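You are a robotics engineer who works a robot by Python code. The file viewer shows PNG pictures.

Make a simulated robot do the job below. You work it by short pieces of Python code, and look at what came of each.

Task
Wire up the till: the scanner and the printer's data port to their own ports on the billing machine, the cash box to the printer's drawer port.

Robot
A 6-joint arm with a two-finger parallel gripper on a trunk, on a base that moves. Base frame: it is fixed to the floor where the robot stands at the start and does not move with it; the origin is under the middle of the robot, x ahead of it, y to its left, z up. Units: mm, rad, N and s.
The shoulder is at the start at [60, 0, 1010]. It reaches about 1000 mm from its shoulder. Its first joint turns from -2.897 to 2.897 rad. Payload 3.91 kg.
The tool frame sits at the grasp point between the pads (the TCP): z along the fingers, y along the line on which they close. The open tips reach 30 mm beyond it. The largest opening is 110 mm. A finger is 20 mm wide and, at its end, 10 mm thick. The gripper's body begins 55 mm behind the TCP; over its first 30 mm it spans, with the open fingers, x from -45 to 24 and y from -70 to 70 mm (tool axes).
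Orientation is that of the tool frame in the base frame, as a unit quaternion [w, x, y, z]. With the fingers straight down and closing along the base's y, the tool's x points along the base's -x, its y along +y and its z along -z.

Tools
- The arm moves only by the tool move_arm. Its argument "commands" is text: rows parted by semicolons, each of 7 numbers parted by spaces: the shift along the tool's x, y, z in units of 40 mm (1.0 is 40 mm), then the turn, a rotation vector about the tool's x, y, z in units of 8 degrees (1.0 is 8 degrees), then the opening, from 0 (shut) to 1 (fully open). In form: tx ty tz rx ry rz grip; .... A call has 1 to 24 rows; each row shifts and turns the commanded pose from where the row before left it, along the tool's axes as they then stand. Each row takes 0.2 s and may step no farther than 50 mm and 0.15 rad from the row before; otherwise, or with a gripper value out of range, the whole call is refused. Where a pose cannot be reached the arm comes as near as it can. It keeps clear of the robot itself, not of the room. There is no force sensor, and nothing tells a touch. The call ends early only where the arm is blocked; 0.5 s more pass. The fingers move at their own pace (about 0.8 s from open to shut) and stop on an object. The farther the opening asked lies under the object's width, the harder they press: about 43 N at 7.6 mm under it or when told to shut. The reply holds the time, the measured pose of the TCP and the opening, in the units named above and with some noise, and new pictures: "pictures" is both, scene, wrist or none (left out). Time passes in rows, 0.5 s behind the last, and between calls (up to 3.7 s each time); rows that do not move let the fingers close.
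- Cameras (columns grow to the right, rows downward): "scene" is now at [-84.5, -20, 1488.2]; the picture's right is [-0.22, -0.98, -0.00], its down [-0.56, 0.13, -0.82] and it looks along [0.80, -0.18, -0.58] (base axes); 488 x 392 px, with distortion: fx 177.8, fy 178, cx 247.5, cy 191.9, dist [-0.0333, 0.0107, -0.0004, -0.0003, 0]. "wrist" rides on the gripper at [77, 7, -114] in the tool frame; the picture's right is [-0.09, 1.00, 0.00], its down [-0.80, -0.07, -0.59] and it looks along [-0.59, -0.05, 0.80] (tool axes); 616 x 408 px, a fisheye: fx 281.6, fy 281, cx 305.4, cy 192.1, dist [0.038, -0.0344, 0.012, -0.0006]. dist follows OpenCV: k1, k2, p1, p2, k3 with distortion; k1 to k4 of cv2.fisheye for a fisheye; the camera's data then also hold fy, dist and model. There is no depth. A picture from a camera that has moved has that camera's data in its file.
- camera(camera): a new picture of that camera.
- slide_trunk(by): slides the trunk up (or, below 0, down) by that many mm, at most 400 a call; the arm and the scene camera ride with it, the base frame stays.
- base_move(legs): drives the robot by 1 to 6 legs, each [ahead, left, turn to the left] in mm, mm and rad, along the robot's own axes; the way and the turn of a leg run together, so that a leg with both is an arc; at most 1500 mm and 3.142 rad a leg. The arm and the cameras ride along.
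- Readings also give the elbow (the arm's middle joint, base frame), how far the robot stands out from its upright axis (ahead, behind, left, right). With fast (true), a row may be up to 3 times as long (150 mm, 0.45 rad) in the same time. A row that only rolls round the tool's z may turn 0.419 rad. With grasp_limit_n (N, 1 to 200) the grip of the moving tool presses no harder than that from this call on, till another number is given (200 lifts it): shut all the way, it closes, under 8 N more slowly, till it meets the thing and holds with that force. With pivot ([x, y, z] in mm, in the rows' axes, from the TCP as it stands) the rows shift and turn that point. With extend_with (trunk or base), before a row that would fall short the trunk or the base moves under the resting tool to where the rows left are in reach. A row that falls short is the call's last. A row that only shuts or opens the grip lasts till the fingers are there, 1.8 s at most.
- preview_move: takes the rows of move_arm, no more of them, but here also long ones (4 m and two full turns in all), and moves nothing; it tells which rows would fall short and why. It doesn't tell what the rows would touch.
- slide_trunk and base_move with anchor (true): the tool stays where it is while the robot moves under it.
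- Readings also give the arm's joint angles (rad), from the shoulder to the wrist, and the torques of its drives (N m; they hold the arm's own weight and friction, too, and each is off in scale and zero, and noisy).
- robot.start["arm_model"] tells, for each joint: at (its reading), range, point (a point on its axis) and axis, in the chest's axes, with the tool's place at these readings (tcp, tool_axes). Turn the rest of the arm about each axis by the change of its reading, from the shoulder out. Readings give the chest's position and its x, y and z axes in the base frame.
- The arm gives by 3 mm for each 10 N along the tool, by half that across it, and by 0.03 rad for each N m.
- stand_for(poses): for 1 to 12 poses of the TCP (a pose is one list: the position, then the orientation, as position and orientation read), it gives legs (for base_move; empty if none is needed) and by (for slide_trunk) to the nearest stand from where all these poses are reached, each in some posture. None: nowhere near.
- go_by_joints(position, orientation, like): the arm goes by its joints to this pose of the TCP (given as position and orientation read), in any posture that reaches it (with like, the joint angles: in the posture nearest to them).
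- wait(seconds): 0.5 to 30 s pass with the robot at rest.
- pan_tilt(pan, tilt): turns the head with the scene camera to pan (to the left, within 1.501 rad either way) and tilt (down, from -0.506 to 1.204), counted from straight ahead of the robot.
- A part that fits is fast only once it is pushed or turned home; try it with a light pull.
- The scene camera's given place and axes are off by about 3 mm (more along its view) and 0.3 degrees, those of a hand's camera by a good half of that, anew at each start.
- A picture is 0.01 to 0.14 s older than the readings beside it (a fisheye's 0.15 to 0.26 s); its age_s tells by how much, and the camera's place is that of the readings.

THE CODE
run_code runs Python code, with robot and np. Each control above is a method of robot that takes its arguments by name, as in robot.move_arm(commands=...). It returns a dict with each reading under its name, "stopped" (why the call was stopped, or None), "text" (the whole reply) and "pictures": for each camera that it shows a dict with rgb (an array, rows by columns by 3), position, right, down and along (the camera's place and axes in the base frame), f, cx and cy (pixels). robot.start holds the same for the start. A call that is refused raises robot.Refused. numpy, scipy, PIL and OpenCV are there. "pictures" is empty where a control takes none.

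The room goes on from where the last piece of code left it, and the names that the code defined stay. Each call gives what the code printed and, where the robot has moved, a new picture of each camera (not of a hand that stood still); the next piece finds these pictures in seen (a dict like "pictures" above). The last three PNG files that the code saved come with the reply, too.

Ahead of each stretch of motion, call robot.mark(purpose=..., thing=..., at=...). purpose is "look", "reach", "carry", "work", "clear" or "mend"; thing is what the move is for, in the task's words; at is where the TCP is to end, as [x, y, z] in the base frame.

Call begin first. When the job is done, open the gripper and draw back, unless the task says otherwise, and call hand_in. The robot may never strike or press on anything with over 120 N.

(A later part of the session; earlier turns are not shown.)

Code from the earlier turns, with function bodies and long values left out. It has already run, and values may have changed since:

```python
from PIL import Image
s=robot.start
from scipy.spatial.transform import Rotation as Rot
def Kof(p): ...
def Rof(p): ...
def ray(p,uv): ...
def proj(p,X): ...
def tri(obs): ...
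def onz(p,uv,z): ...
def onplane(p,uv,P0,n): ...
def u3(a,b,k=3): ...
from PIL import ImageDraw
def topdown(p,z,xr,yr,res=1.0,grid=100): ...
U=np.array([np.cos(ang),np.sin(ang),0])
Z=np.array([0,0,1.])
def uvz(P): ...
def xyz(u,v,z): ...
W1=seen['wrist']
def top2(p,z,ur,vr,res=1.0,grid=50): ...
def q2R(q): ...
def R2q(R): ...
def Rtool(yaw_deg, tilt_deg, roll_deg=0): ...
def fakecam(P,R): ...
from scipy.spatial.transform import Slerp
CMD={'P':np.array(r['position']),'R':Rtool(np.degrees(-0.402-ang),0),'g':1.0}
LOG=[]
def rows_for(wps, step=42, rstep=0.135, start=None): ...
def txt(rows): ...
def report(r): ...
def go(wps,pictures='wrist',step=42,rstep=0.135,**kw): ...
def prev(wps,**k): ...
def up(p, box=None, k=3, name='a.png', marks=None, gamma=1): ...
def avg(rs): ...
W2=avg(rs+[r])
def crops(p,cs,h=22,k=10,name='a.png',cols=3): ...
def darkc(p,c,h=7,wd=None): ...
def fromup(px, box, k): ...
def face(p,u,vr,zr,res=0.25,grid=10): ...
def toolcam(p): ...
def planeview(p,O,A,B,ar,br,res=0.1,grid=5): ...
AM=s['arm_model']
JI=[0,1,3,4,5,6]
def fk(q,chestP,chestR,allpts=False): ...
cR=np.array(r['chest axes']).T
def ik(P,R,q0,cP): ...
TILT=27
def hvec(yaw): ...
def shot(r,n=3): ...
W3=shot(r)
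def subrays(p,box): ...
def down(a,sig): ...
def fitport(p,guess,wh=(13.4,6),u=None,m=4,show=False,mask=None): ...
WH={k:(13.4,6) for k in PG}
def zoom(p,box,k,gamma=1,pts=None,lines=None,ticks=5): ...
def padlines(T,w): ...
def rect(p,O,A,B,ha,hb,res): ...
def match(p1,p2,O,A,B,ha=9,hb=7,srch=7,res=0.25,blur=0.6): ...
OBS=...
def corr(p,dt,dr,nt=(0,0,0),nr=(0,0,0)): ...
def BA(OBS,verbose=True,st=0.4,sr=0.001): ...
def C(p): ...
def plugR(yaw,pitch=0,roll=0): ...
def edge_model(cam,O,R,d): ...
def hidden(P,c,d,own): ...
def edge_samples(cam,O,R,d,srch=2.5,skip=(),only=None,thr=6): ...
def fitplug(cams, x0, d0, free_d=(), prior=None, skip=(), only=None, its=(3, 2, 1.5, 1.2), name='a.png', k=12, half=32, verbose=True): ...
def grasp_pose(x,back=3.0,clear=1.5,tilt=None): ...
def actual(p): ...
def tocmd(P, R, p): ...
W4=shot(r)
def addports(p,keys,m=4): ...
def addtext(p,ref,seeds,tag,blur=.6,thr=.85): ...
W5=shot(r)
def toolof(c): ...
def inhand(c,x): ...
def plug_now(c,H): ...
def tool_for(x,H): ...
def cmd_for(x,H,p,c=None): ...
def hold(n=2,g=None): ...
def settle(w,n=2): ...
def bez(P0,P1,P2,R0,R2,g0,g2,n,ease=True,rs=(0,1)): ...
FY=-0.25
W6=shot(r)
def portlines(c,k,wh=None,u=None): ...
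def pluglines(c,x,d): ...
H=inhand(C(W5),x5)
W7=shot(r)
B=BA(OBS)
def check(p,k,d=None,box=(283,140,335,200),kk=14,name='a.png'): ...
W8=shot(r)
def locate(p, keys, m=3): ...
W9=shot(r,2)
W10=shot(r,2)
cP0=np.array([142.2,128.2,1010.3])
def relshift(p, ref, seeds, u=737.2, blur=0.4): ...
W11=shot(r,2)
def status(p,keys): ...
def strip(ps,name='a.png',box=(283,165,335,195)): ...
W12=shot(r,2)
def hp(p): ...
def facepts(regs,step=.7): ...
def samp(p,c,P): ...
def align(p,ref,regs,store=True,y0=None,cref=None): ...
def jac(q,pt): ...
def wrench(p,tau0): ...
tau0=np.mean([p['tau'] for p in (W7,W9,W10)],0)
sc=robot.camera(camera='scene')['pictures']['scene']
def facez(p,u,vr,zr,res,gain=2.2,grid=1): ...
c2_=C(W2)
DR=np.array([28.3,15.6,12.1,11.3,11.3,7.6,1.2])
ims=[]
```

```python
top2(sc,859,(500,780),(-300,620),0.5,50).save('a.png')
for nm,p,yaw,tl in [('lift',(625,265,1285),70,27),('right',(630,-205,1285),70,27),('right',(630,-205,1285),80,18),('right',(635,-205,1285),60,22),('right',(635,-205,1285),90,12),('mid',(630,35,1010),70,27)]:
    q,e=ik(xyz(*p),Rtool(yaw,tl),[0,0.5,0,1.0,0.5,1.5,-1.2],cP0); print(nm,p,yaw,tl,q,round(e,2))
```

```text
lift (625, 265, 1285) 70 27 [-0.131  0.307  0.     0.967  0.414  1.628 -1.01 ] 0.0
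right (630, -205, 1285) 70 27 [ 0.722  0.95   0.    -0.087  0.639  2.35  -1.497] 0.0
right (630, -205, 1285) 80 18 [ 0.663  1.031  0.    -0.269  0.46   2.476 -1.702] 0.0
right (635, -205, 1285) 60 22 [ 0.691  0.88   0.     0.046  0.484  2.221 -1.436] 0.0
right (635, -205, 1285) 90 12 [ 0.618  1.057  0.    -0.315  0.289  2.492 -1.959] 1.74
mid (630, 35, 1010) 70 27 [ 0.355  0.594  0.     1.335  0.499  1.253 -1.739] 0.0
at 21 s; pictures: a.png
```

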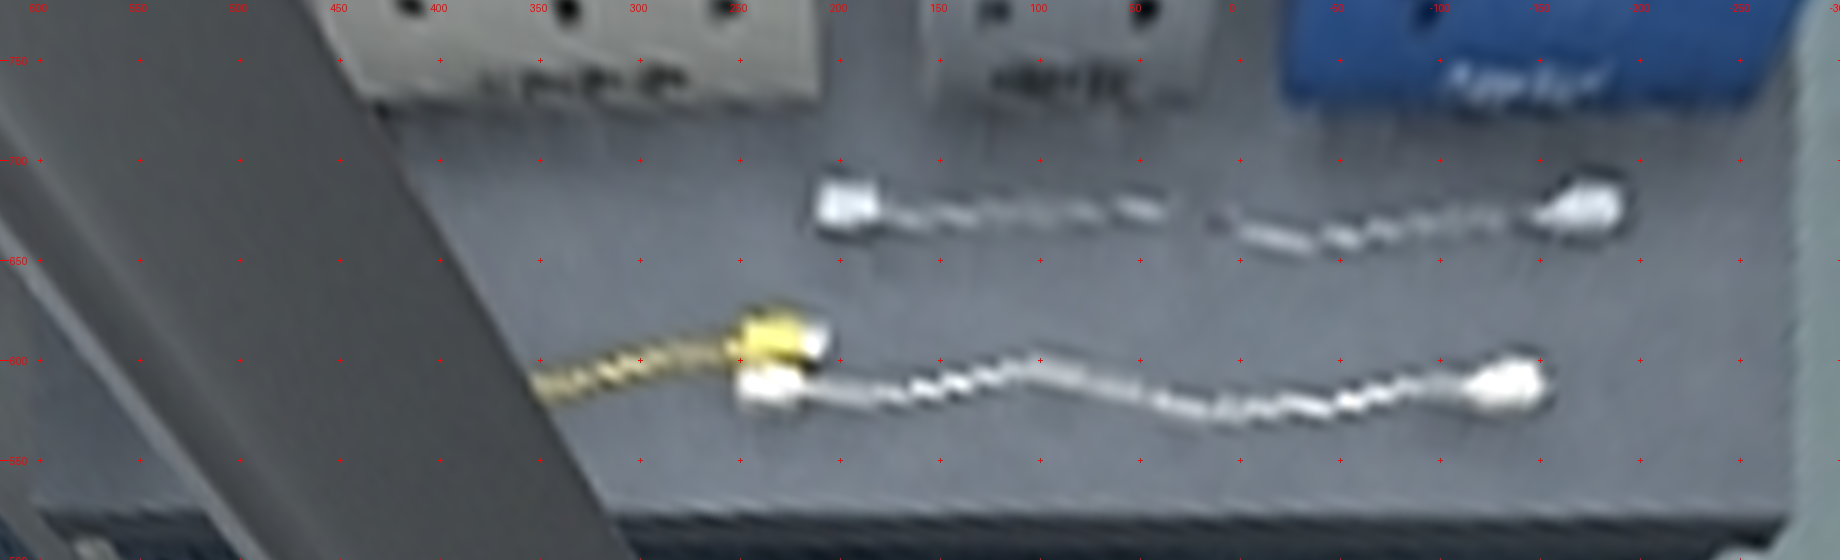

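```python
Image.fromarray(np.vstack([np.array(top2(C(W12),853,(540,760),(180,620),0.35,20)),np.array(top2(C(W6),853,(540,760),(180,620),0.35,20))])).save('a.png')
```

```text
at 21 s; pictures: a.png
```

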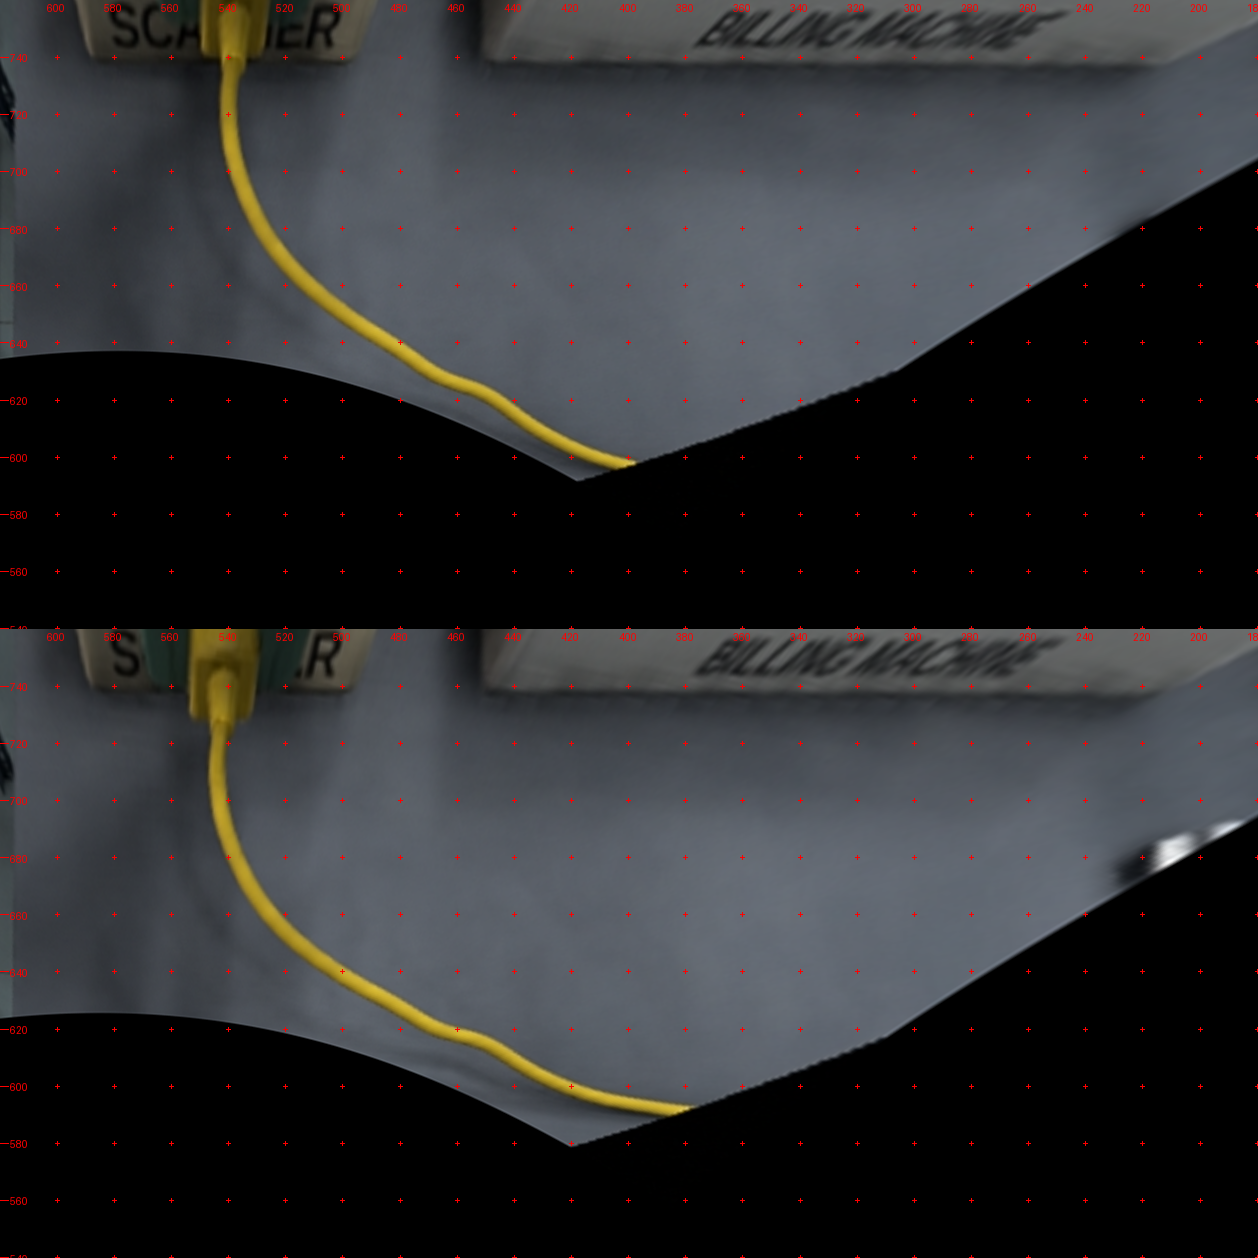

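```python
P0=CMD['P'].copy(); R0_=CMD['R'].copy(); print(uvz(P0))
def spline_path(pts,Rs,n,g=None,ramp=0.25,rkeys=None):
    from scipy.interpolate import CubicSpline
    pts=np.array(pts); d=np.r_[0,np.cumsum(np.linalg.norm(np.diff(pts,axis=0),axis=1))]; cs=CubicSpline(d/d[-1],pts,bc_type='natural')
    sl=Slerp(d/d[-1],Rot.from_matrix(Rs)); tt=(np.arange(n)+.5)/n
    vel=np.clip(np.minimum(tt,1-tt)/ramp,0,1)*0.85+0.15; ss=np.clip(np.cumsum(vel)/vel.sum(),0,1)
    g=g or (CMD['g'],CMD['g'])
    return [(cs(a),sl(a).as_matrix(),g[0]+(g[1]-g[0])*a) for a in ss]
pts=[P0,xyz(675,541,925),xyz(655,525,1000),xyz(642,455,1125),xyz(638,360,1210),xyz(638,300,1262)]
Rs=[R0_,R0_,Rtool(22,TILT),Rtool(50,TILT),Rtool(68,TILT),Rtool(75,TILT)]
w1=spline_path(pts,Rs,16)
for p,yaw in [((650,-170,1262),75),((650,-150,1255),75),((650,-170,1262),65)]:
    print(ik(xyz(*p),Rtool(yaw,TILT),[0,0.5,0,1.0,0.5,1.5,-1.2],cP0))
prev(w1,step=49,rstep=.149)
robot.mark(purpose="mend",thing="yellow lead, away from the scanner's port it does not fit",at=[float(a) for a in pts[-1]])
r=go(w1,pictures='scene',step=49,rstep=.149)
sc=r['pictures']['scene']; Image.fromarray(zoom(sc,(120,110,320,260),7,.8,ticks=0)).save('a.png')
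```

```text
[703.718 541.69  916.946]
(array([ 0.653,  0.882,  0.   ,  0.119,  0.569,  2.244, -1.617]), np.float64(2.2737367544323206e-13))
(array([ 0.626,  0.817,  0.   ,  0.261,  0.54 ,  2.166, -1.644]), np.float64(3.410605131648481e-13))
(array([ 0.659,  0.817,  0.   ,  0.241,  0.547,  2.12 , -1.505]), np.float64(2.2737367544323206e-13))
18 every row is in reach
t 25.1 stopped None uvz [ 640.807  298.804 1262.9  ] err uvz [ 2.807 -1.196  0.9  ] rot err deg(uvz) [ 0.173  0.211 -0.139] w 14.8
 q [-0.192, 0.363, 0.0, 0.955, 0.422, 1.599, -1.047] tau [-0.18, -14.99, -0.21, -8.26, -0.46, -0.27, 0.02] chest [142.4, 127.3, 1009.5]
["joints allow a turn about the tool's z of: [4.014, -1.92]"]
at 25 s; pictures: scene, wrist, a.png
```

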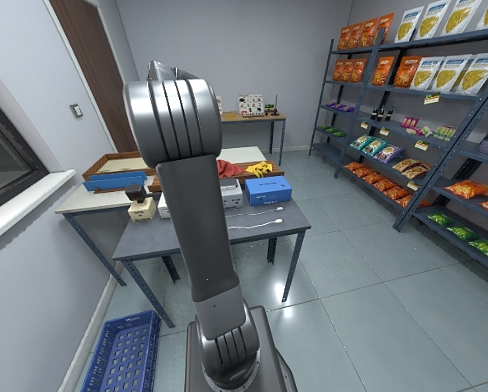

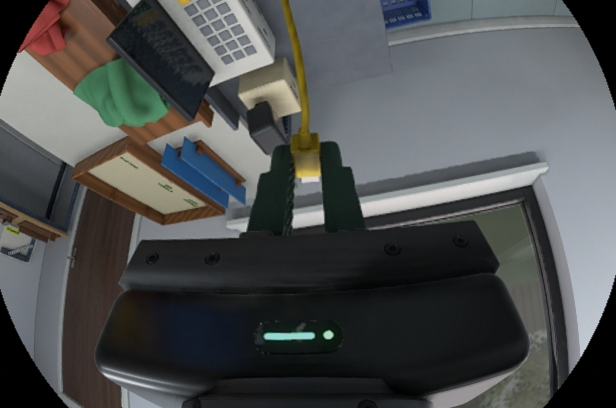

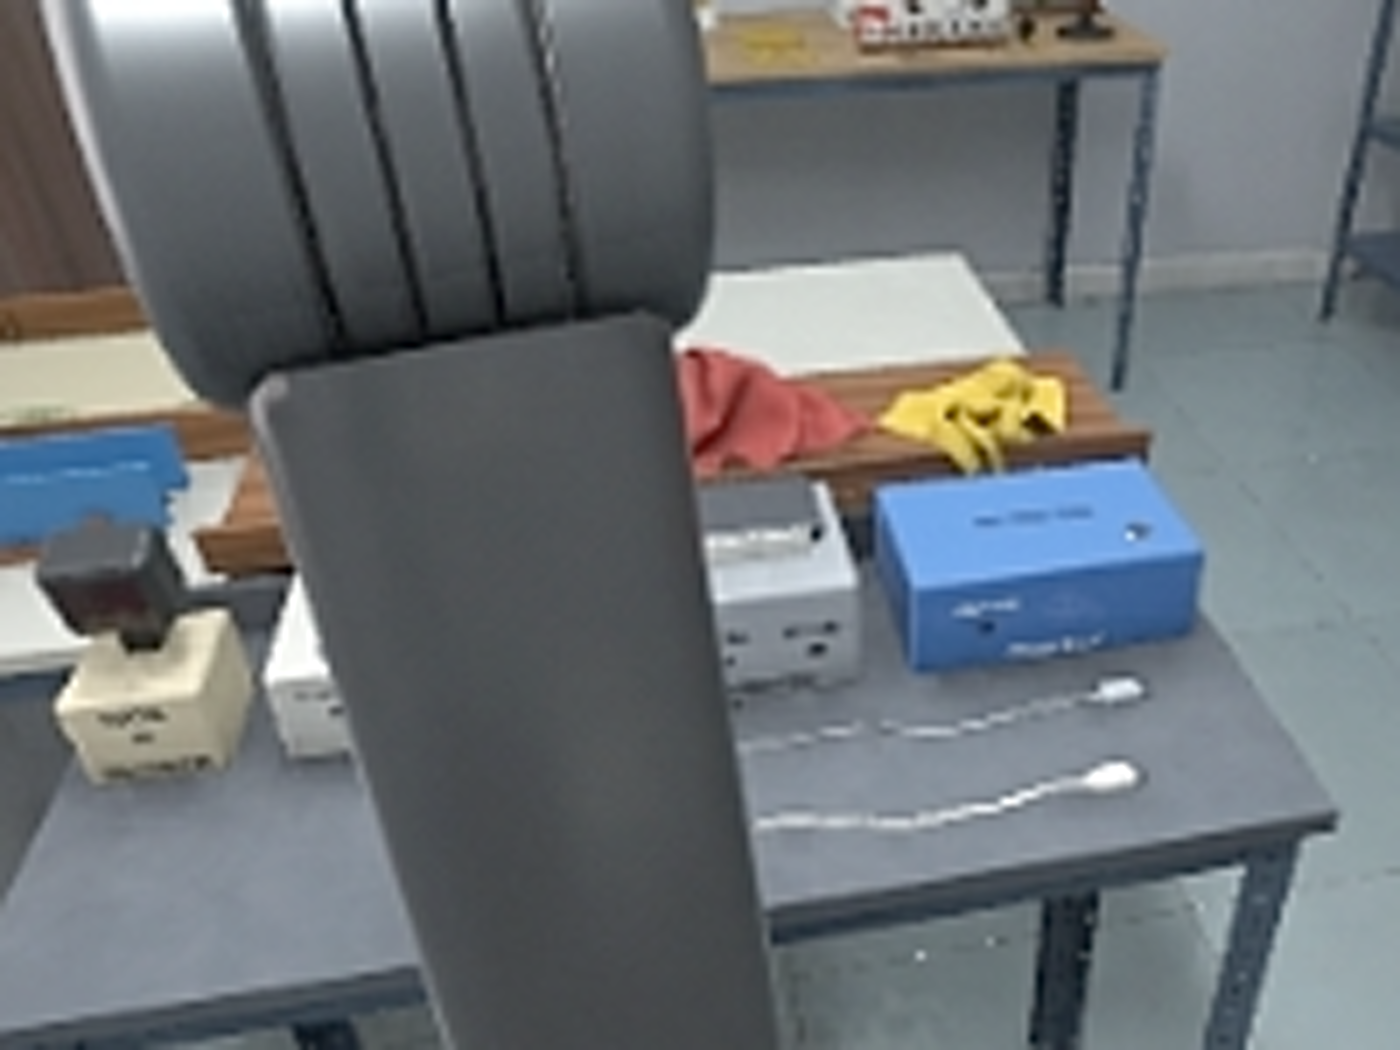

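```python
P0=CMD['P'].copy(); R0_=CMD['R'].copy(); Pe=xyz(650,-150,1258); Re=Rtool(72,TILT)
n=17; tt=(np.arange(n)+.5)*0.2; vel=np.clip(np.minimum(tt,n*.2-tt)/1.15,0,1); ss=np.cumsum(vel)/vel.sum(); sl=Slerp([0,1],Rot.from_matrix([R0_,Re]))
w2=[(P0+(Pe-P0)*a,sl(min(a,1)).as_matrix(),0) for a in ss]
prev(w2,step=49)
robot.mark(purpose="carry",thing="yellow drawer lead toward the printer's drawer port",at=[float(a) for a in Pe])
r=go(w2,pictures='scene',step=49)
sc=r['pictures']['scene']; Image.fromarray(zoom(sc,(200,90,360,260),7,.8,ticks=10)).save('a.png')
```

```text
17 would fall short: row 13, 14, 15, 17 (row 13: joint 5 at its end (1 is at the shoulder); short by 11.0 mm and 0.0 rad; the last pose is in reach with the trunk moved by 100.0 mm; with extend_with the robot looks for a place from which the rows are in reach)
t 28.9 stopped None uvz [ 649.444  -84.598 1256.3  ] err uvz [-0.556 65.402 -1.7  ] rot err deg(uvz) [-0.011 -0.14   0.289] w 14.8
 q [0.534, 0.661, 0.0, 0.522, 0.513, 2.011, -1.581] tau [0.02, -21.89, -0.19, -8.5, -0.26, 0.08, 0.04] chest [140.9, 127.7, 1010.3]
['out of reach, approached as far as the arm can: row 13 (row 13: joint 5 at its end (1 is at the shoulder); short by 9.0 mm and 0.0 rad)', "joints allow a turn about the tool's z of: [4.538, -1.396]"]
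at 29 s; pictures: scene, wrist, a.png
```

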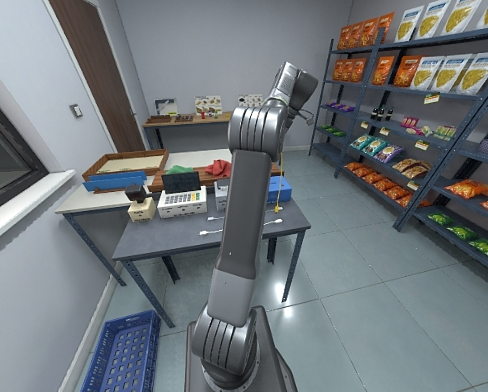

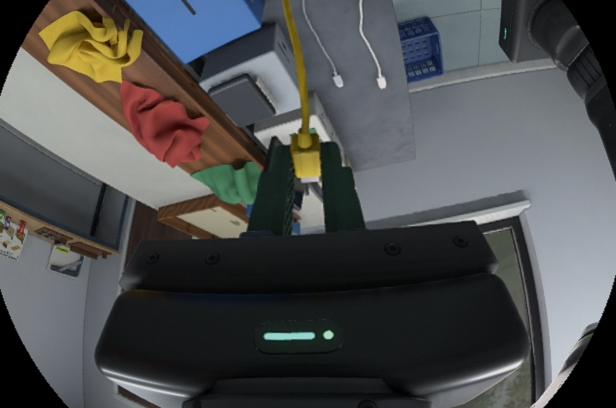

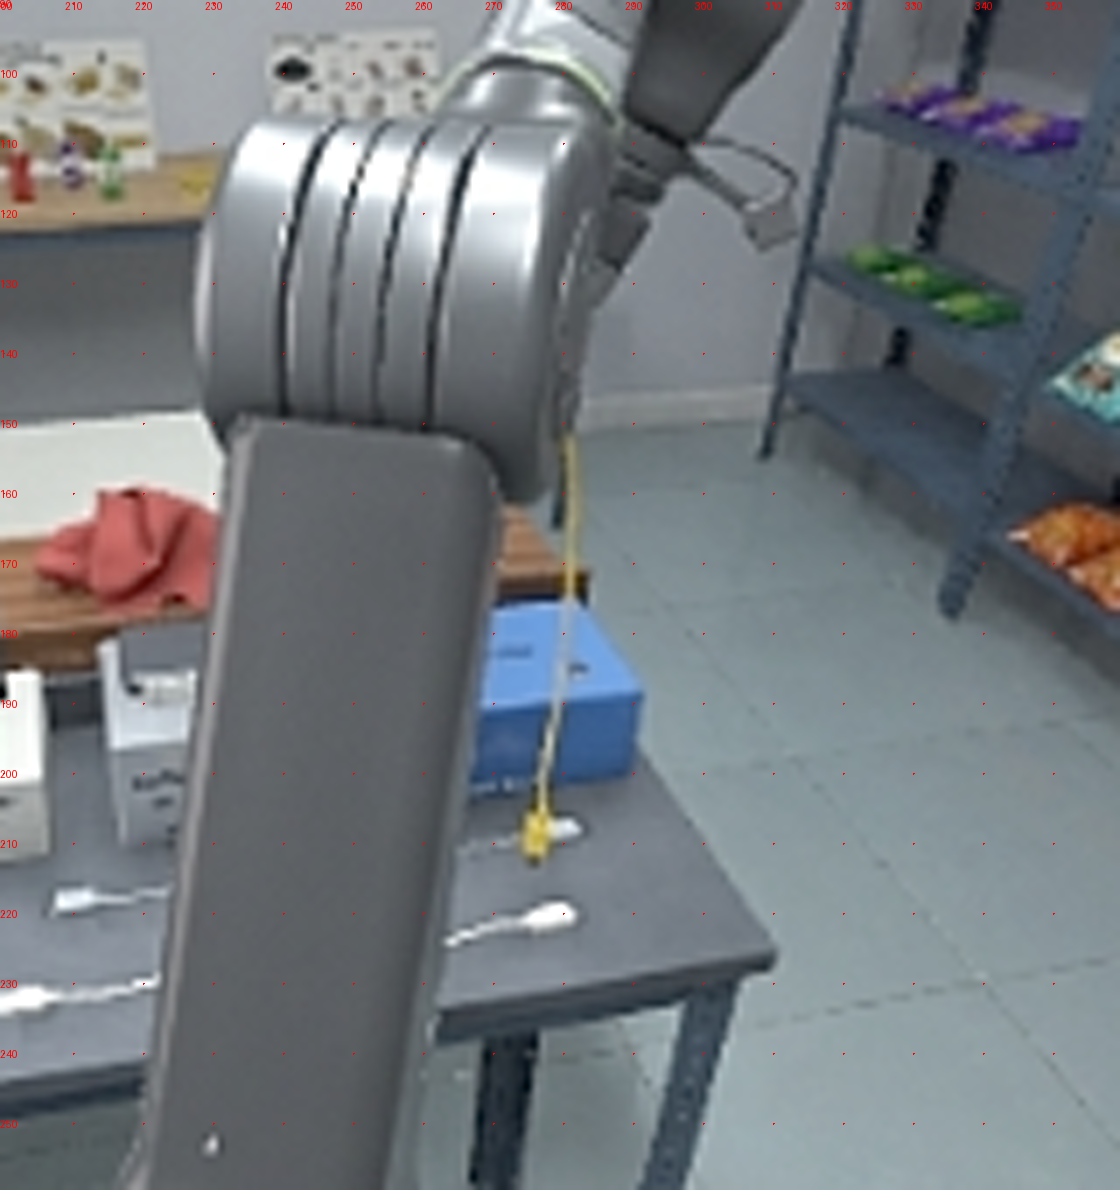

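```python
def go(wps,pictures='none',step=49,rstep=0.149,**kw):
    rows,end=rows_for(wps,step,rstep)
    assert len(rows)<=24,len(rows)
    pv=robot.preview_move(commands=txt(rows))['text']; assert pv.startswith('every row is in reach'),pv
    r=robot.move_arm(commands=txt(rows),pictures=pictures,**kw)
    CMD['P'],CMD['R'],CMD['g']=end
    LOG.append(r); report(r)
    extra=[l for l in r['text'].split('\n') if l.split(':')[0] not in s and not l.startswith('joints allow')]
    if extra: print(extra)
    return r
print('row13 target',uvz(w2[12][0]),'row12',uvz(w2[11][0]))
CMD['P']=np.array(r['position']); CMD['R']=w2[12][1]
sc=seen['scene']
for u in (600,615,630,645):
    print(u,[uvz(onplane(sc,px,u*U,U)).round() for px in [(275.8,212.5),(276.2,206),(280.5,185),(281.3,165),(281,152)]])
print('white R',uvz(onz(sc,(278.3,220.3),859)),'grey R',uvz(onz(sc,(280.3,208),859)))
Wk=seen['wrist']; top2(corr(Wk,B['dt'],B['dr']),859,(500,760),(0,400),0.4,20).save('a.png')
for p,yaw,tl in [((650,-130,1240),72,20),((655,-150,1238),65,18),((650,-140,1238),75,15),((655,-140,1238),60,22)]:
    print(p,yaw,tl,ik(xyz(*p),Rtool(yaw,tl),[0,0.5,0,1.0,0.5,1.5,-1.2],cP0)[0])
```

```text
row13 target [ 648.517  -94.402 1258.494] row12 [ 647.683  -63.127 1258.772]
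600 [array([ 600., -121.,  903.]), array([ 600., -119.,  945.]), array([ 600., -128., 1063.]), array([ 600., -120., 1160.]), array([ 600., -112., 1217.])]
615 [array([ 615., -128.,  889.]), array([ 615., -126.,  932.]), array([ 615., -134., 1052.]), array([ 615., -127., 1152.]), array([ 615., -119., 1210.])]
630 [array([ 630., -135.,  874.]), array([ 630., -133.,  918.]), array([ 630., -141., 1042.]), array([ 630., -133., 1144.]), array([ 630., -125., 1203.])]
645 [array([ 645., -142.,  860.]), array([ 645., -139.,  905.]), array([ 645., -148., 1031.]), array([ 645., -140., 1136.]), array([ 645., -132., 1197.])]
white R [ 588.313 -134.627  859.   ] grey R [ 674.877 -178.152  859.   ]
(650, -130, 1240) 72 20 [ 0.558  0.729  0.     0.452  0.378  2.017 -1.654]
(655, -150, 1238) 65 18 [ 0.572  0.752  0.     0.418  0.343  1.991 -1.562]
(650, -140, 1238) 75 15 [ 0.541  0.745  0.     0.432  0.281  2.021 -1.728]
(655, -140, 1238) 60 22 [ 0.584  0.715  0.     0.483  0.413  1.935 -1.474]
at 29 s; pictures: a.png
```

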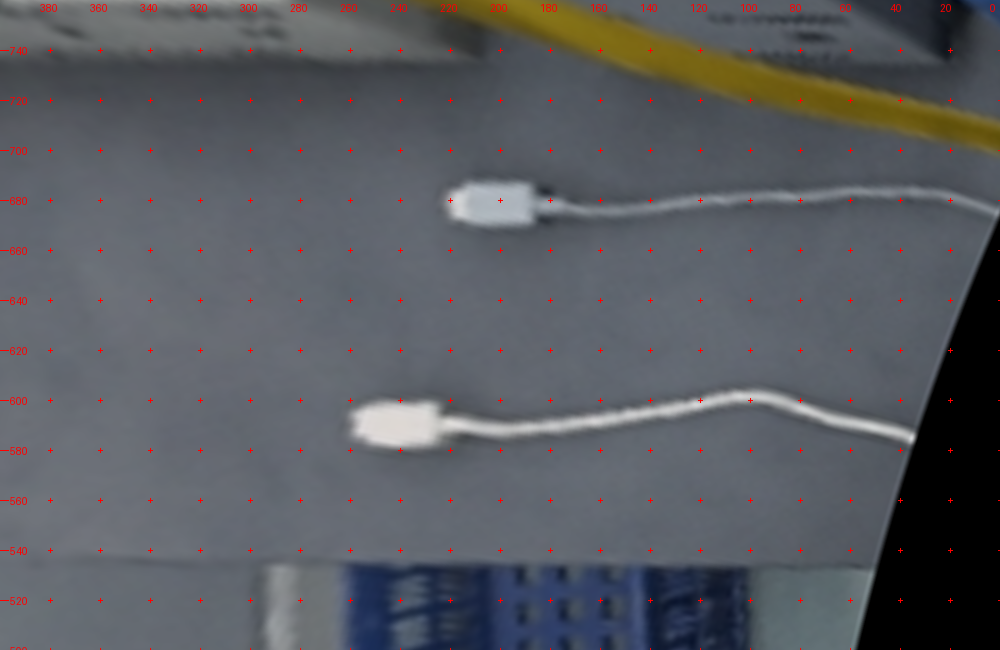

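```python
for dc,lab in [((0,0,0),'as is'),((0,0,100),'trunk+100'),((0,-110,0),'base -110')]:
    for yaw,tl in [(72,27),(60,22),(50,20),(60,12),(45,27)]:
        P=xyz(632,-248,1250)+53*hvec(yaw)
        q,e=ik(P,Rtool(yaw,tl),[0,0.5,0,1.0,0.5,1.5,-1.2],cP0+xyz(*dc)); print(lab,yaw,tl,uvz(P).round(),q,round(e,1))
for n,p,yaw in [('scan',(712,543,918),0),('bS',(712,407,918),0),('gL',(675,188,884),90),('gR',(620,260,884),-90),('pDr',(710,56,918),0),('bP',(710,257,918),0),('wR',(590,-10,884),-90),('pD',(710,128,918),0),('yR',(630,-215,884),-90),('cash',(710,-78,918),0)]:
    q,e=ik(xyz(*p),Rtool(yaw,27),[0,0.5,0,1.8,0,0.6,np.radians(-yaw)],cP0+xyz(0,-110,0)); print(n,q,round(e,2))
```

```text
as is 72 27 [ 648. -198. 1250.] [ 0.69   0.928  0.     0.067  0.572  2.243 -1.6  ] 0.0
as is 60 22 [ 658. -202. 1250.] [ 0.663  0.888  0.     0.137  0.452  2.121 -1.466] 0.0
as is 50 20 [ 666. -207. 1250.] [ 0.651  0.874  0.     0.164  0.396  2.05  -1.323] 0.0
as is 60 12 [ 658. -202. 1250.] [ 0.603  0.885  0.     0.145  0.245  2.114 -1.517] 0.0
as is 45 27 [ 669. -211. 1250.] [ 0.691  0.846  0.     0.228  0.512  1.965 -1.245] 0.0
trunk+100 72 27 [ 648. -198. 1250.] [ 0.685  0.861  0.     0.48   0.473  1.939 -1.794] 0.0
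trunk+100 60 22 [ 658. -202. 1250.] [ 0.66   0.828  0.     0.533  0.393  1.814 -1.612] 0.0
trunk+100 50 20 [ 666. -207. 1250.] [ 0.649  0.815  0.     0.554  0.355  1.741 -1.449] 0.0
trunk+100 60 12 [ 658. -202. 1250.] [ 0.602  0.813  0.     0.56   0.214  1.779 -1.6  ] 0.0
trunk+100 45 27 [ 669. -211. 1250.] [ 0.689  0.806  0.     0.579  0.473  1.69  -1.395] 0.0
base -110 72 27 [ 648. -198. 1250.] [ 0.543  0.665  0.     0.539  0.509  1.997 -1.593] 0.0
base -110 60 22 [ 658. -202. 1250.] [ 0.511  0.642  0.     0.57   0.407  1.895 -1.415] 0.0
base -110 50 20 [ 666. -207. 1250.] [ 0.497  0.634  0.     0.584  0.355  1.832 -1.255] 0.0
base -110 60 12 [ 658. -202. 1250.] [ 0.446  0.647  0.     0.563  0.222  1.906 -1.411] 0.0
base -110 45 27 [ 669. -211. 1250.] [ 0.54   0.612  0.     0.629  0.464  1.753 -1.199] 0.0
scan [-0.865  1.064  0.     0.913 -0.459  0.9    1.112] 0.0
bS [-0.711  0.883  0.     1.296 -0.509  0.659  1.076] 0.0
gL [-0.153  0.825  0.     1.339  0.571  0.979 -1.737] 0.0
gR [-0.642  0.884  0.     1.402 -0.401  1.183  2.435] 0.0
pDr [-0.111  0.688  0.     1.626 -0.149  0.362  0.244] 0.0
bP [-0.488  0.754  0.     1.56  -0.509  0.457  0.913] 0.0
wR [-0.149  0.722  0.     1.802 -0.664  0.814  2.237] 0.0
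pD [-0.254  0.698  0.     1.642 -0.335  0.362  0.548] 0.0
yR [ 0.276  0.831  0.     1.568 -0.705  0.74   1.831] 0.0
cash [ 0.168  0.715  0.     1.508  0.168  0.457 -0.295] 0.0
at 29 s; pictures: none, as the robot has not moved
```

```python
robot.mark(purpose="carry",thing="yellow drawer lead toward the printer's drawer port",at=[float(a) for a in xyz(649,-195,1256)])
r=robot.base_move(legs=[[0,-110,0]]); print(r['text'])
CMD['P']=np.array(r['position']); CMD['R']=q2R(r['orientation'])
cP0=np.array(r['chest position']); cR=np.array(r['chest axes']).T
print(uvz(CMD['P']),plug_now(corr(robot.camera(camera='wrist')['pictures']['wrist'],B['dt'],B['dr']),H))
sc=r['pictures']['scene']; Image.fromarray(zoom(sc,(200,120,360,260),7,.8,ticks=10)).save('a.png')
```

```text
t: 30.6
position: [520.1, -436.3, 1256.4]
orientation: [0.213, -0.404, 0.884, 0.096]
width: 14.8
joint angles: [0.534, 0.661, 0.0, 0.522, 0.513, 2.011, -1.581]
joint torques: [-0.14, -21.45, -0.27, -8.25, -0.38, 0.03, 0.0]
elbow: [286.7, -177.2, 1379.6]
trunk travel left (down, up): [-425.0, 115.0]
robot x, y, heading: [101.1, 29.6, -0.396]
stands out: [621.0, 280.0, 280.0, 408.0]
chest position: [99.0, 25.3, 1010.4]
chest axes: [[0.9216, -0.3882, -0.0012], [0.3882, 0.9216, 0.0013], [0.0007, -0.0016, 1.0]]
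head pan, tilt: [-0.222, 0.618]
[ 649.919 -196.13  1256.4  ] [ 657.128 -170.34  1229.976   72.342   -0.293   -0.115]
at 31 s; pictures: scene, wrist, a.png
```

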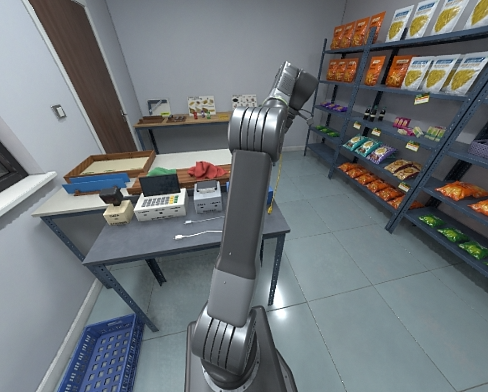

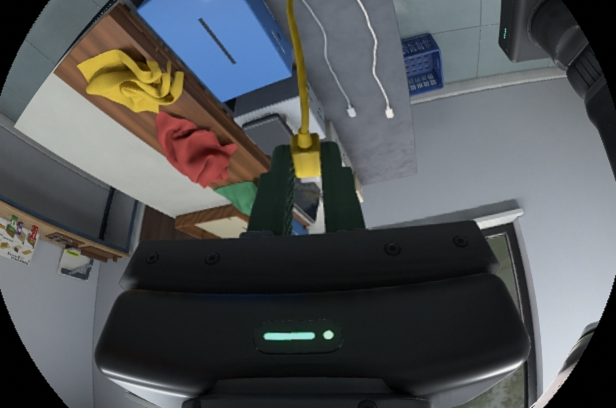

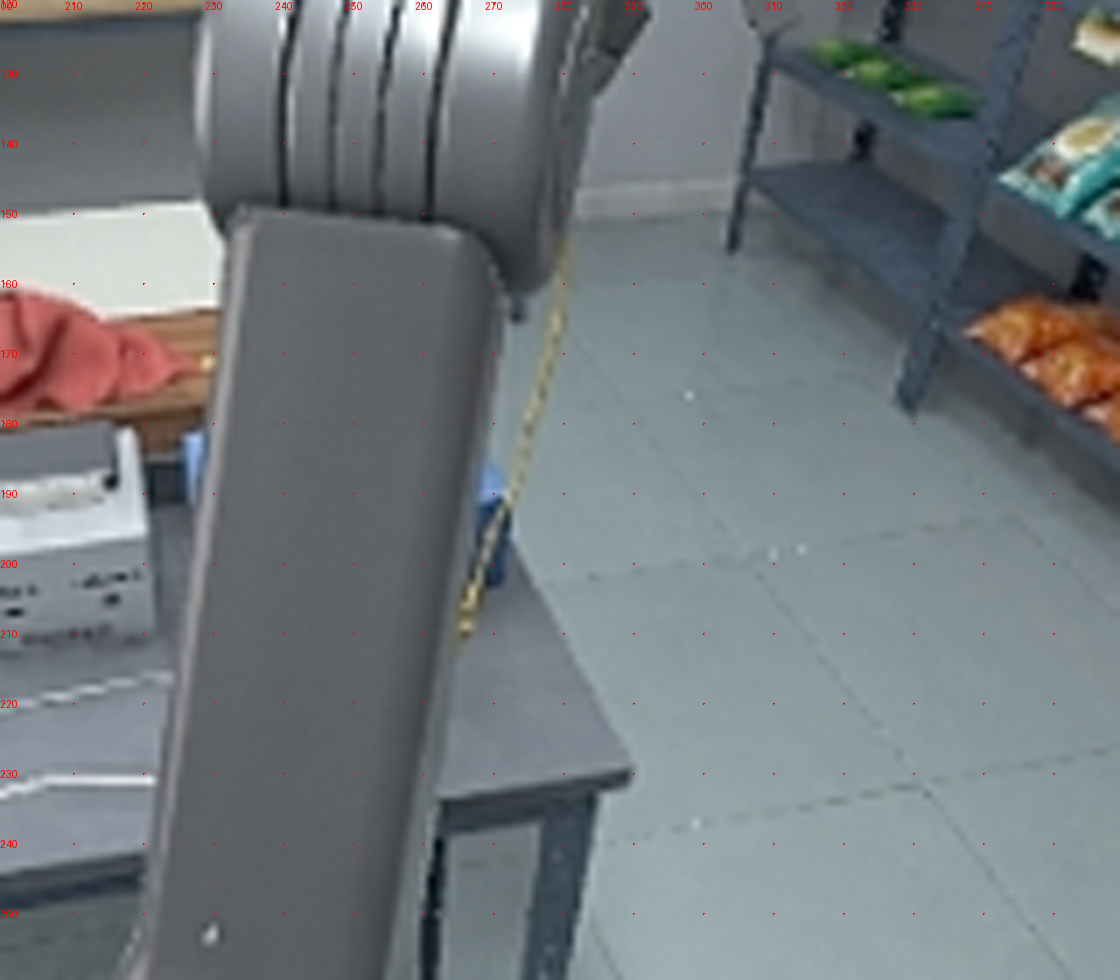

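```python
ims=[robot.camera(camera='scene')['pictures']['scene']]
for k in range(4):
    r=robot.wait(seconds=0.8); ims.append(robot.camera(camera='scene')['pictures']['scene']); print(r['t'])
Image.fromarray(np.hstack([zoom(p,(255,150,295,240),8,.8,ticks=10) for p in ims])).save('a.png')
```

```text
35.6
36.4
37.2
38.0
at 38 s; pictures: scene, wrist, a.png
```

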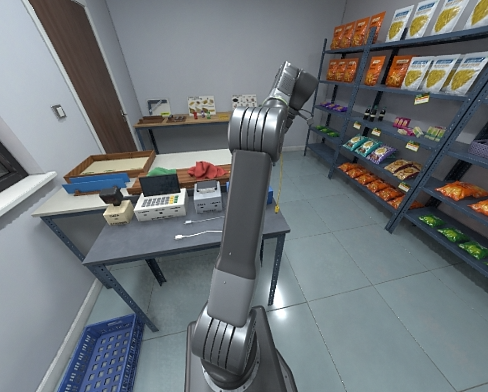

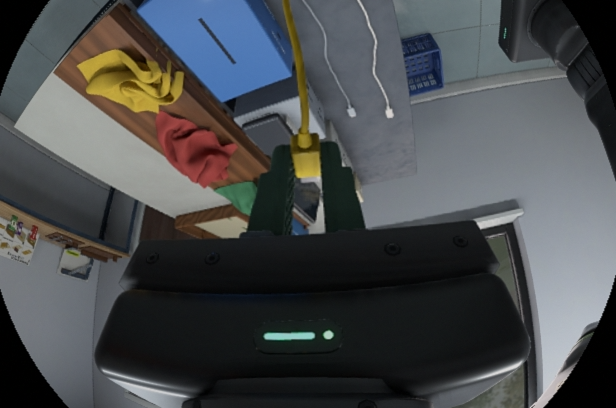

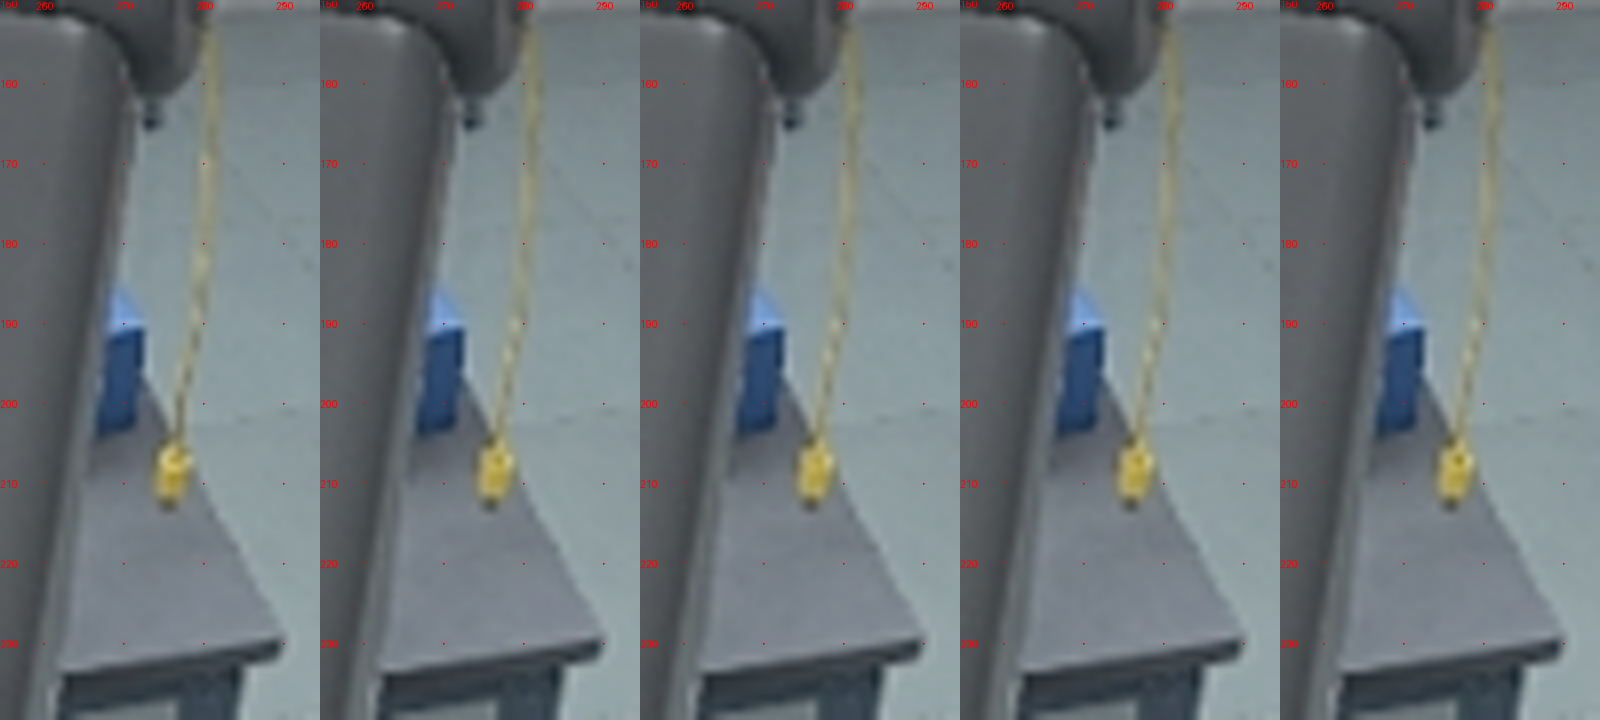

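```python
sc=ims[-1]
print('edge',[uvz(onz(sc,px,851)).round() for px in[(289.3,229.5),(279,209.5),(273.5,199.5)]],'plug',uvz(onplane(sc,(275.8,212.8),632*U,U)))
DR=np.array([28.3,15.6,12.1,11.3,11.3,7.6,1.2]); DUS=np.array([28.3,15.6,12.1,9,12,4.4,1.2]); DU=DR
pt=uvz(B['X']['pDr']); print(pt)
Pc,Rc=tool_for([pt[0]-11.3-13,pt[1],pt[2],FY,0,0],H); print(uvz(Pc))
P0=CMD['P'].copy(); R0_=CMD['R'].copy()
wA=[(xyz(651,-199,1246),R0_,0),(xyz(652,-200,1235),R0_,0)]
pts=[wA[-1][0],xyz(650,-150,1221),xyz(648,-78,1172),xyz(645,-5,1090),xyz(646,42,1005),xyz(660,56,942),Pc]
Rs=[R0_,Rtool(75,TILT),Rtool(76,TILT),Rtool(66,TILT),Rtool(42,TILT),Rtool(14,TILT),Rc]
w3=wA+spline_path(pts,Rs,18,ramp=.2)
robot.mark(purpose="carry",thing="yellow drawer lead's plug to the printer's drawer port",at=[float(a) for a in Pc+24*U])
r=go(settle(w3,1),pictures='scene'); W13=shot(r); up(W13)
sc=r['pictures']['scene']; top2(sc,857,(500,780),(-320,320),0.4,50).save('b.png')
```

```text
edge [array([ 526., -278.,  851.]), array([ 674., -281.,  851.]), array([ 764., -281.,  851.])] plug [ 632.    -245.906  871.044]
[734.703  56.214 891.92 ]
[683.92   56.455 918.096]
t 43.8 stopped None uvz [682.569  57.437 918.3  ] err uvz [-1.352  0.982  0.204] rot err deg(uvz) [ 0.196 -0.01   0.115] w 14.8
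 q [-0.124, 0.642, 0.0, 1.721, -0.194, 0.309, 0.304] tau [0.17, -17.31, -0.21, -5.46, -0.75, -0.4, 0.01] chest [99.2, 26.2, 1009.9]
at 44 s; pictures: scene, wrist, a.png, b.png
```

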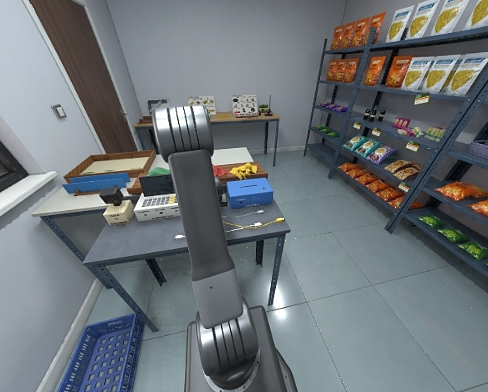

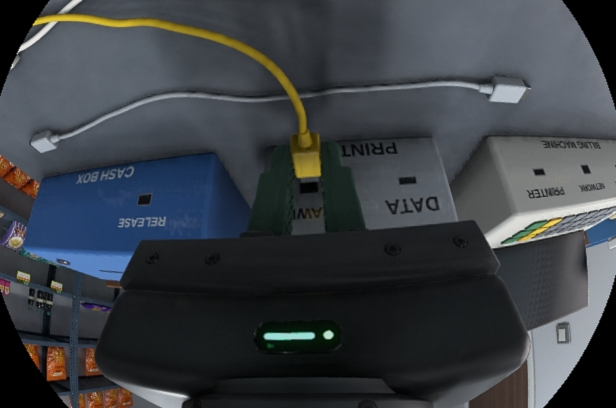

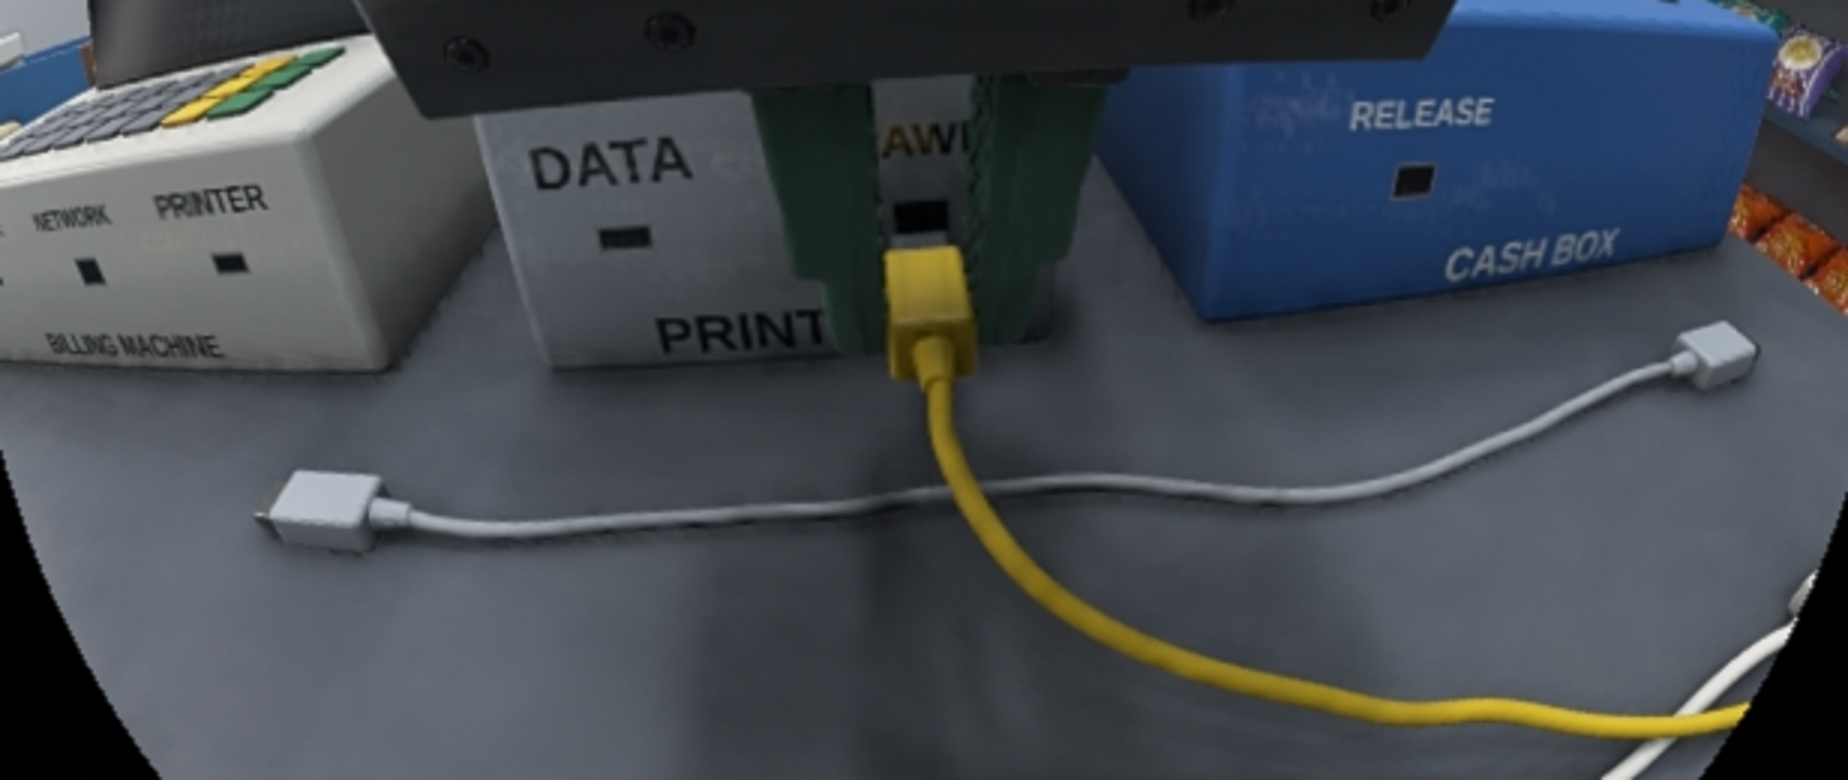

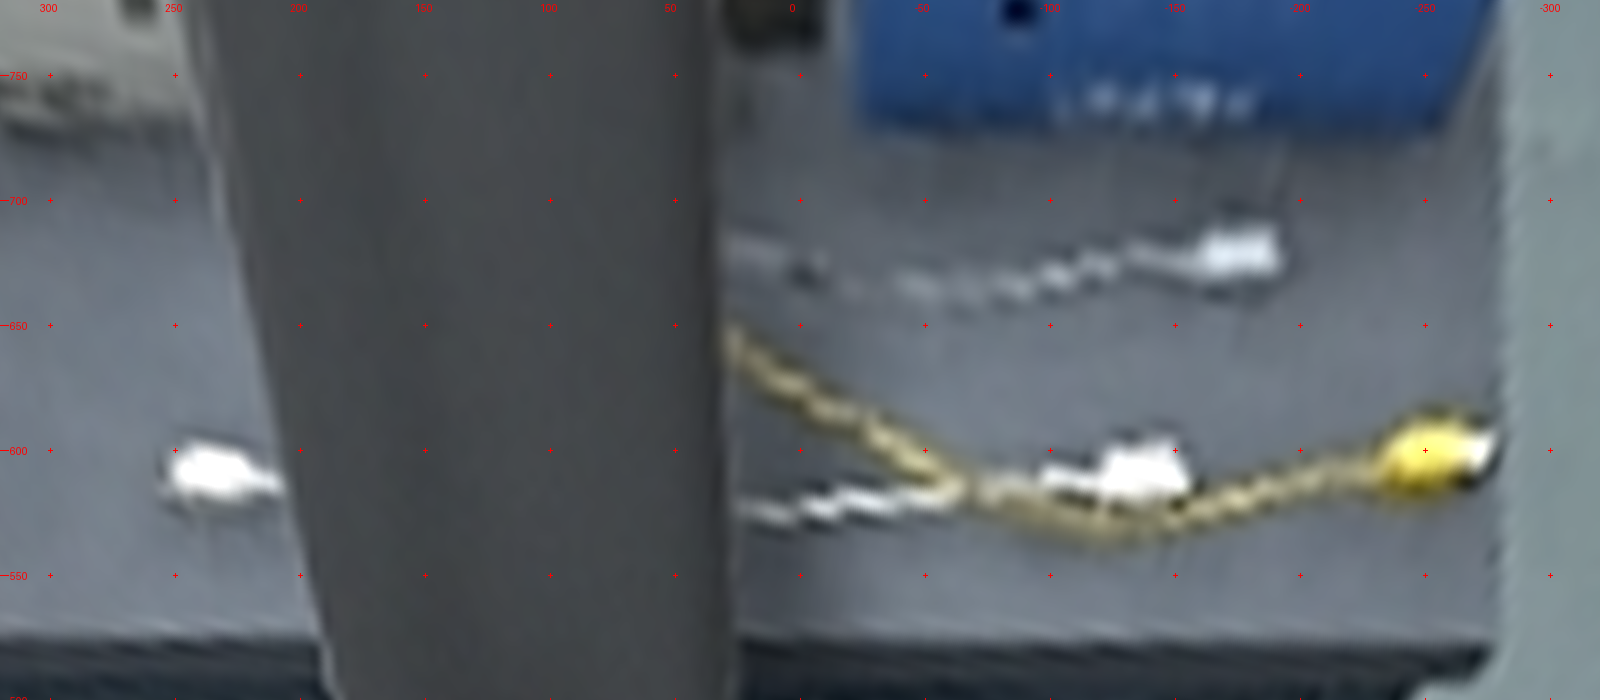

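```python
nB=len(OBS)
addports(W13,['pD','bP','net','cash'],m=4); 
c=C(W13); uv,x_,e=fitport(c,uvz(B['X']['pDr']),WH['pDr'],m=1); print('pDr',x_,e)
addtext(W13,W2,[(142,912),(120,912),(270,912),(248,912),(-65,912),(-92,912),(112,862),(-120,862),(-150,862)],'b',blur=.9)
print(plug_now(corr(W13,B['dt'],B['dr']),H))
Bold=B
B=BA(OBS,st=0.6,sr=0.0013)
x,d=fitplug([C(W2),C(W3),C(W4)],[628.3,427.8,857,89.2,0,0],DR,free_d=(0,1,2,3,4,5),prior=[9,9,9,5,.01,.01],name=None)
print('port above plug',B['face'][2]-x[2])
ZP=x[2]
x5,_=fitplug([C(W5)],[628.1,428,ZP,89.2,0,0],DR,prior=[2,2,.01,.5,.01,.01],name=None)
Hn=inhand(C(W5),x5); print(H[0],Hn[0]); print(plug_now(C(W13),H),plug_now(C(W13),Hn))
check(W13,'pDr',d=DR)
```

```text
pD [407.159 180.145] vs model [-1.307 -0.618] size [13.059  5.495  0.659] res 2.1
bP [538.819 171.623] vs model [-1.48  -0.704] size [13.308  5.945  0.666] res 2.3
net [585.431 168.853] vs model [-2.096 -0.541] size [12.772  9.313  0.473] res 2.7
cash [144.    199.255] vs model [-1.251 -0.247] size [12.182  7.98   0.361] res 2.8
pDr [ 52.226 891.622  18.672   8.351   0.679] 8.595902358193586
142 912 (0.95, array([-1.61, -0.55]))
120 912 (0.94, array([-1.54, -0.52]))
270 912 (0.99, array([-1.83, -0.66]))
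248 912 (0.94, array([-1.8 , -0.63]))
-65 912 (0.95, array([-1.6 , -0.58]))
-92 912 (0.94, array([-1.32, -0.33]))
112 862 (0.89, array([-1.74, -0.5 ]))
-120 862 (0.96, array([-1.77, -0.48]))
-150 862 (0.95, array([-1.61, -0.68]))
[708.415  56.898 892.158  -0.201   0.061   0.122]
dt [ 0.265 -2.612 -2.757] [0.266 0.411 0.514] dr [-1.235 -3.294 -1.159] [1.278 1.229 1.04 ] pad [ 9.656 29.332  0.738] face [735.895   5.929 891.742] [0.441 1.89  0.561] cost 32.11393128693392
fing [ 0.484  0.147 -0.005  0.419 -0.372 -0.061  0.037 -0.532  0.356 -0.313
 -0.473  0.107]
view 0 [-0.885 -0.347 -0.064 -1.177  1.227 -0.837] rms 0.07 24
view 1 [ 0.28   0.561  0.224  0.871 -0.764  0.499] rms 0.06 18
view 2 [ 0.273 -0.229 -0.082 -0.968 -0.253 -0.812] rms 0.32 5
view 3 [-0.272 -0.745  0.143 -0.49  -0.034 -0.119] rms 0.06 9
view 4 [ 0.046 -0.199  0.179  0.11  -0.188 -0.177] rms 0.03 2
view 5 [ 0.062  0.089  0.035  1.63  -0.547 -0.372] rms 0.1 12
view 6 [ 0.246  0.289 -0.955  0.53   0.445  0.674] rms 0.17 11
view 7 [ 0.091  0.563  0.332  0.405 -0.457  0.534] rms 0.04 13
bP [735.808 256.781 891.826]
bS [736.649 407.022 891.746]
cash [733.895 -78.663 891.709]
net [736.129 332.002 891.761]
pD [735.192 127.725 891.756]
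pDr [734.752  55.586 891.721]
scan [737.581 542.883 891.678]
pose [628.139 427.432 857.043  89.235  -0.     -0.   ] sd [0.069 0.311 0.167 0.205 0.01  0.01 ] dims [28.849 15.508 12.342 11.518 11.04   7.025  1.2  ] rms 0.58 [76, 84, 116]
port above plug 34.699661698619025
pose [628.088 427.457 857.043  89.1     0.001  -0.   ] sd [0.097 0.196 0.01  0.276 0.01  0.01 ] dims [28.3 15.6 12.1 11.3 11.3  7.6  1.2] rms 0.89 [100]
[-11.573  -0.125  35.393] [-11.671  -0.115  35.954]
[708.304  57.582 892.525  -0.17    0.076   0.153] [708.649  57.593 892.071  -0.17    0.07    0.153]
at 44 s; pictures: a.png
```

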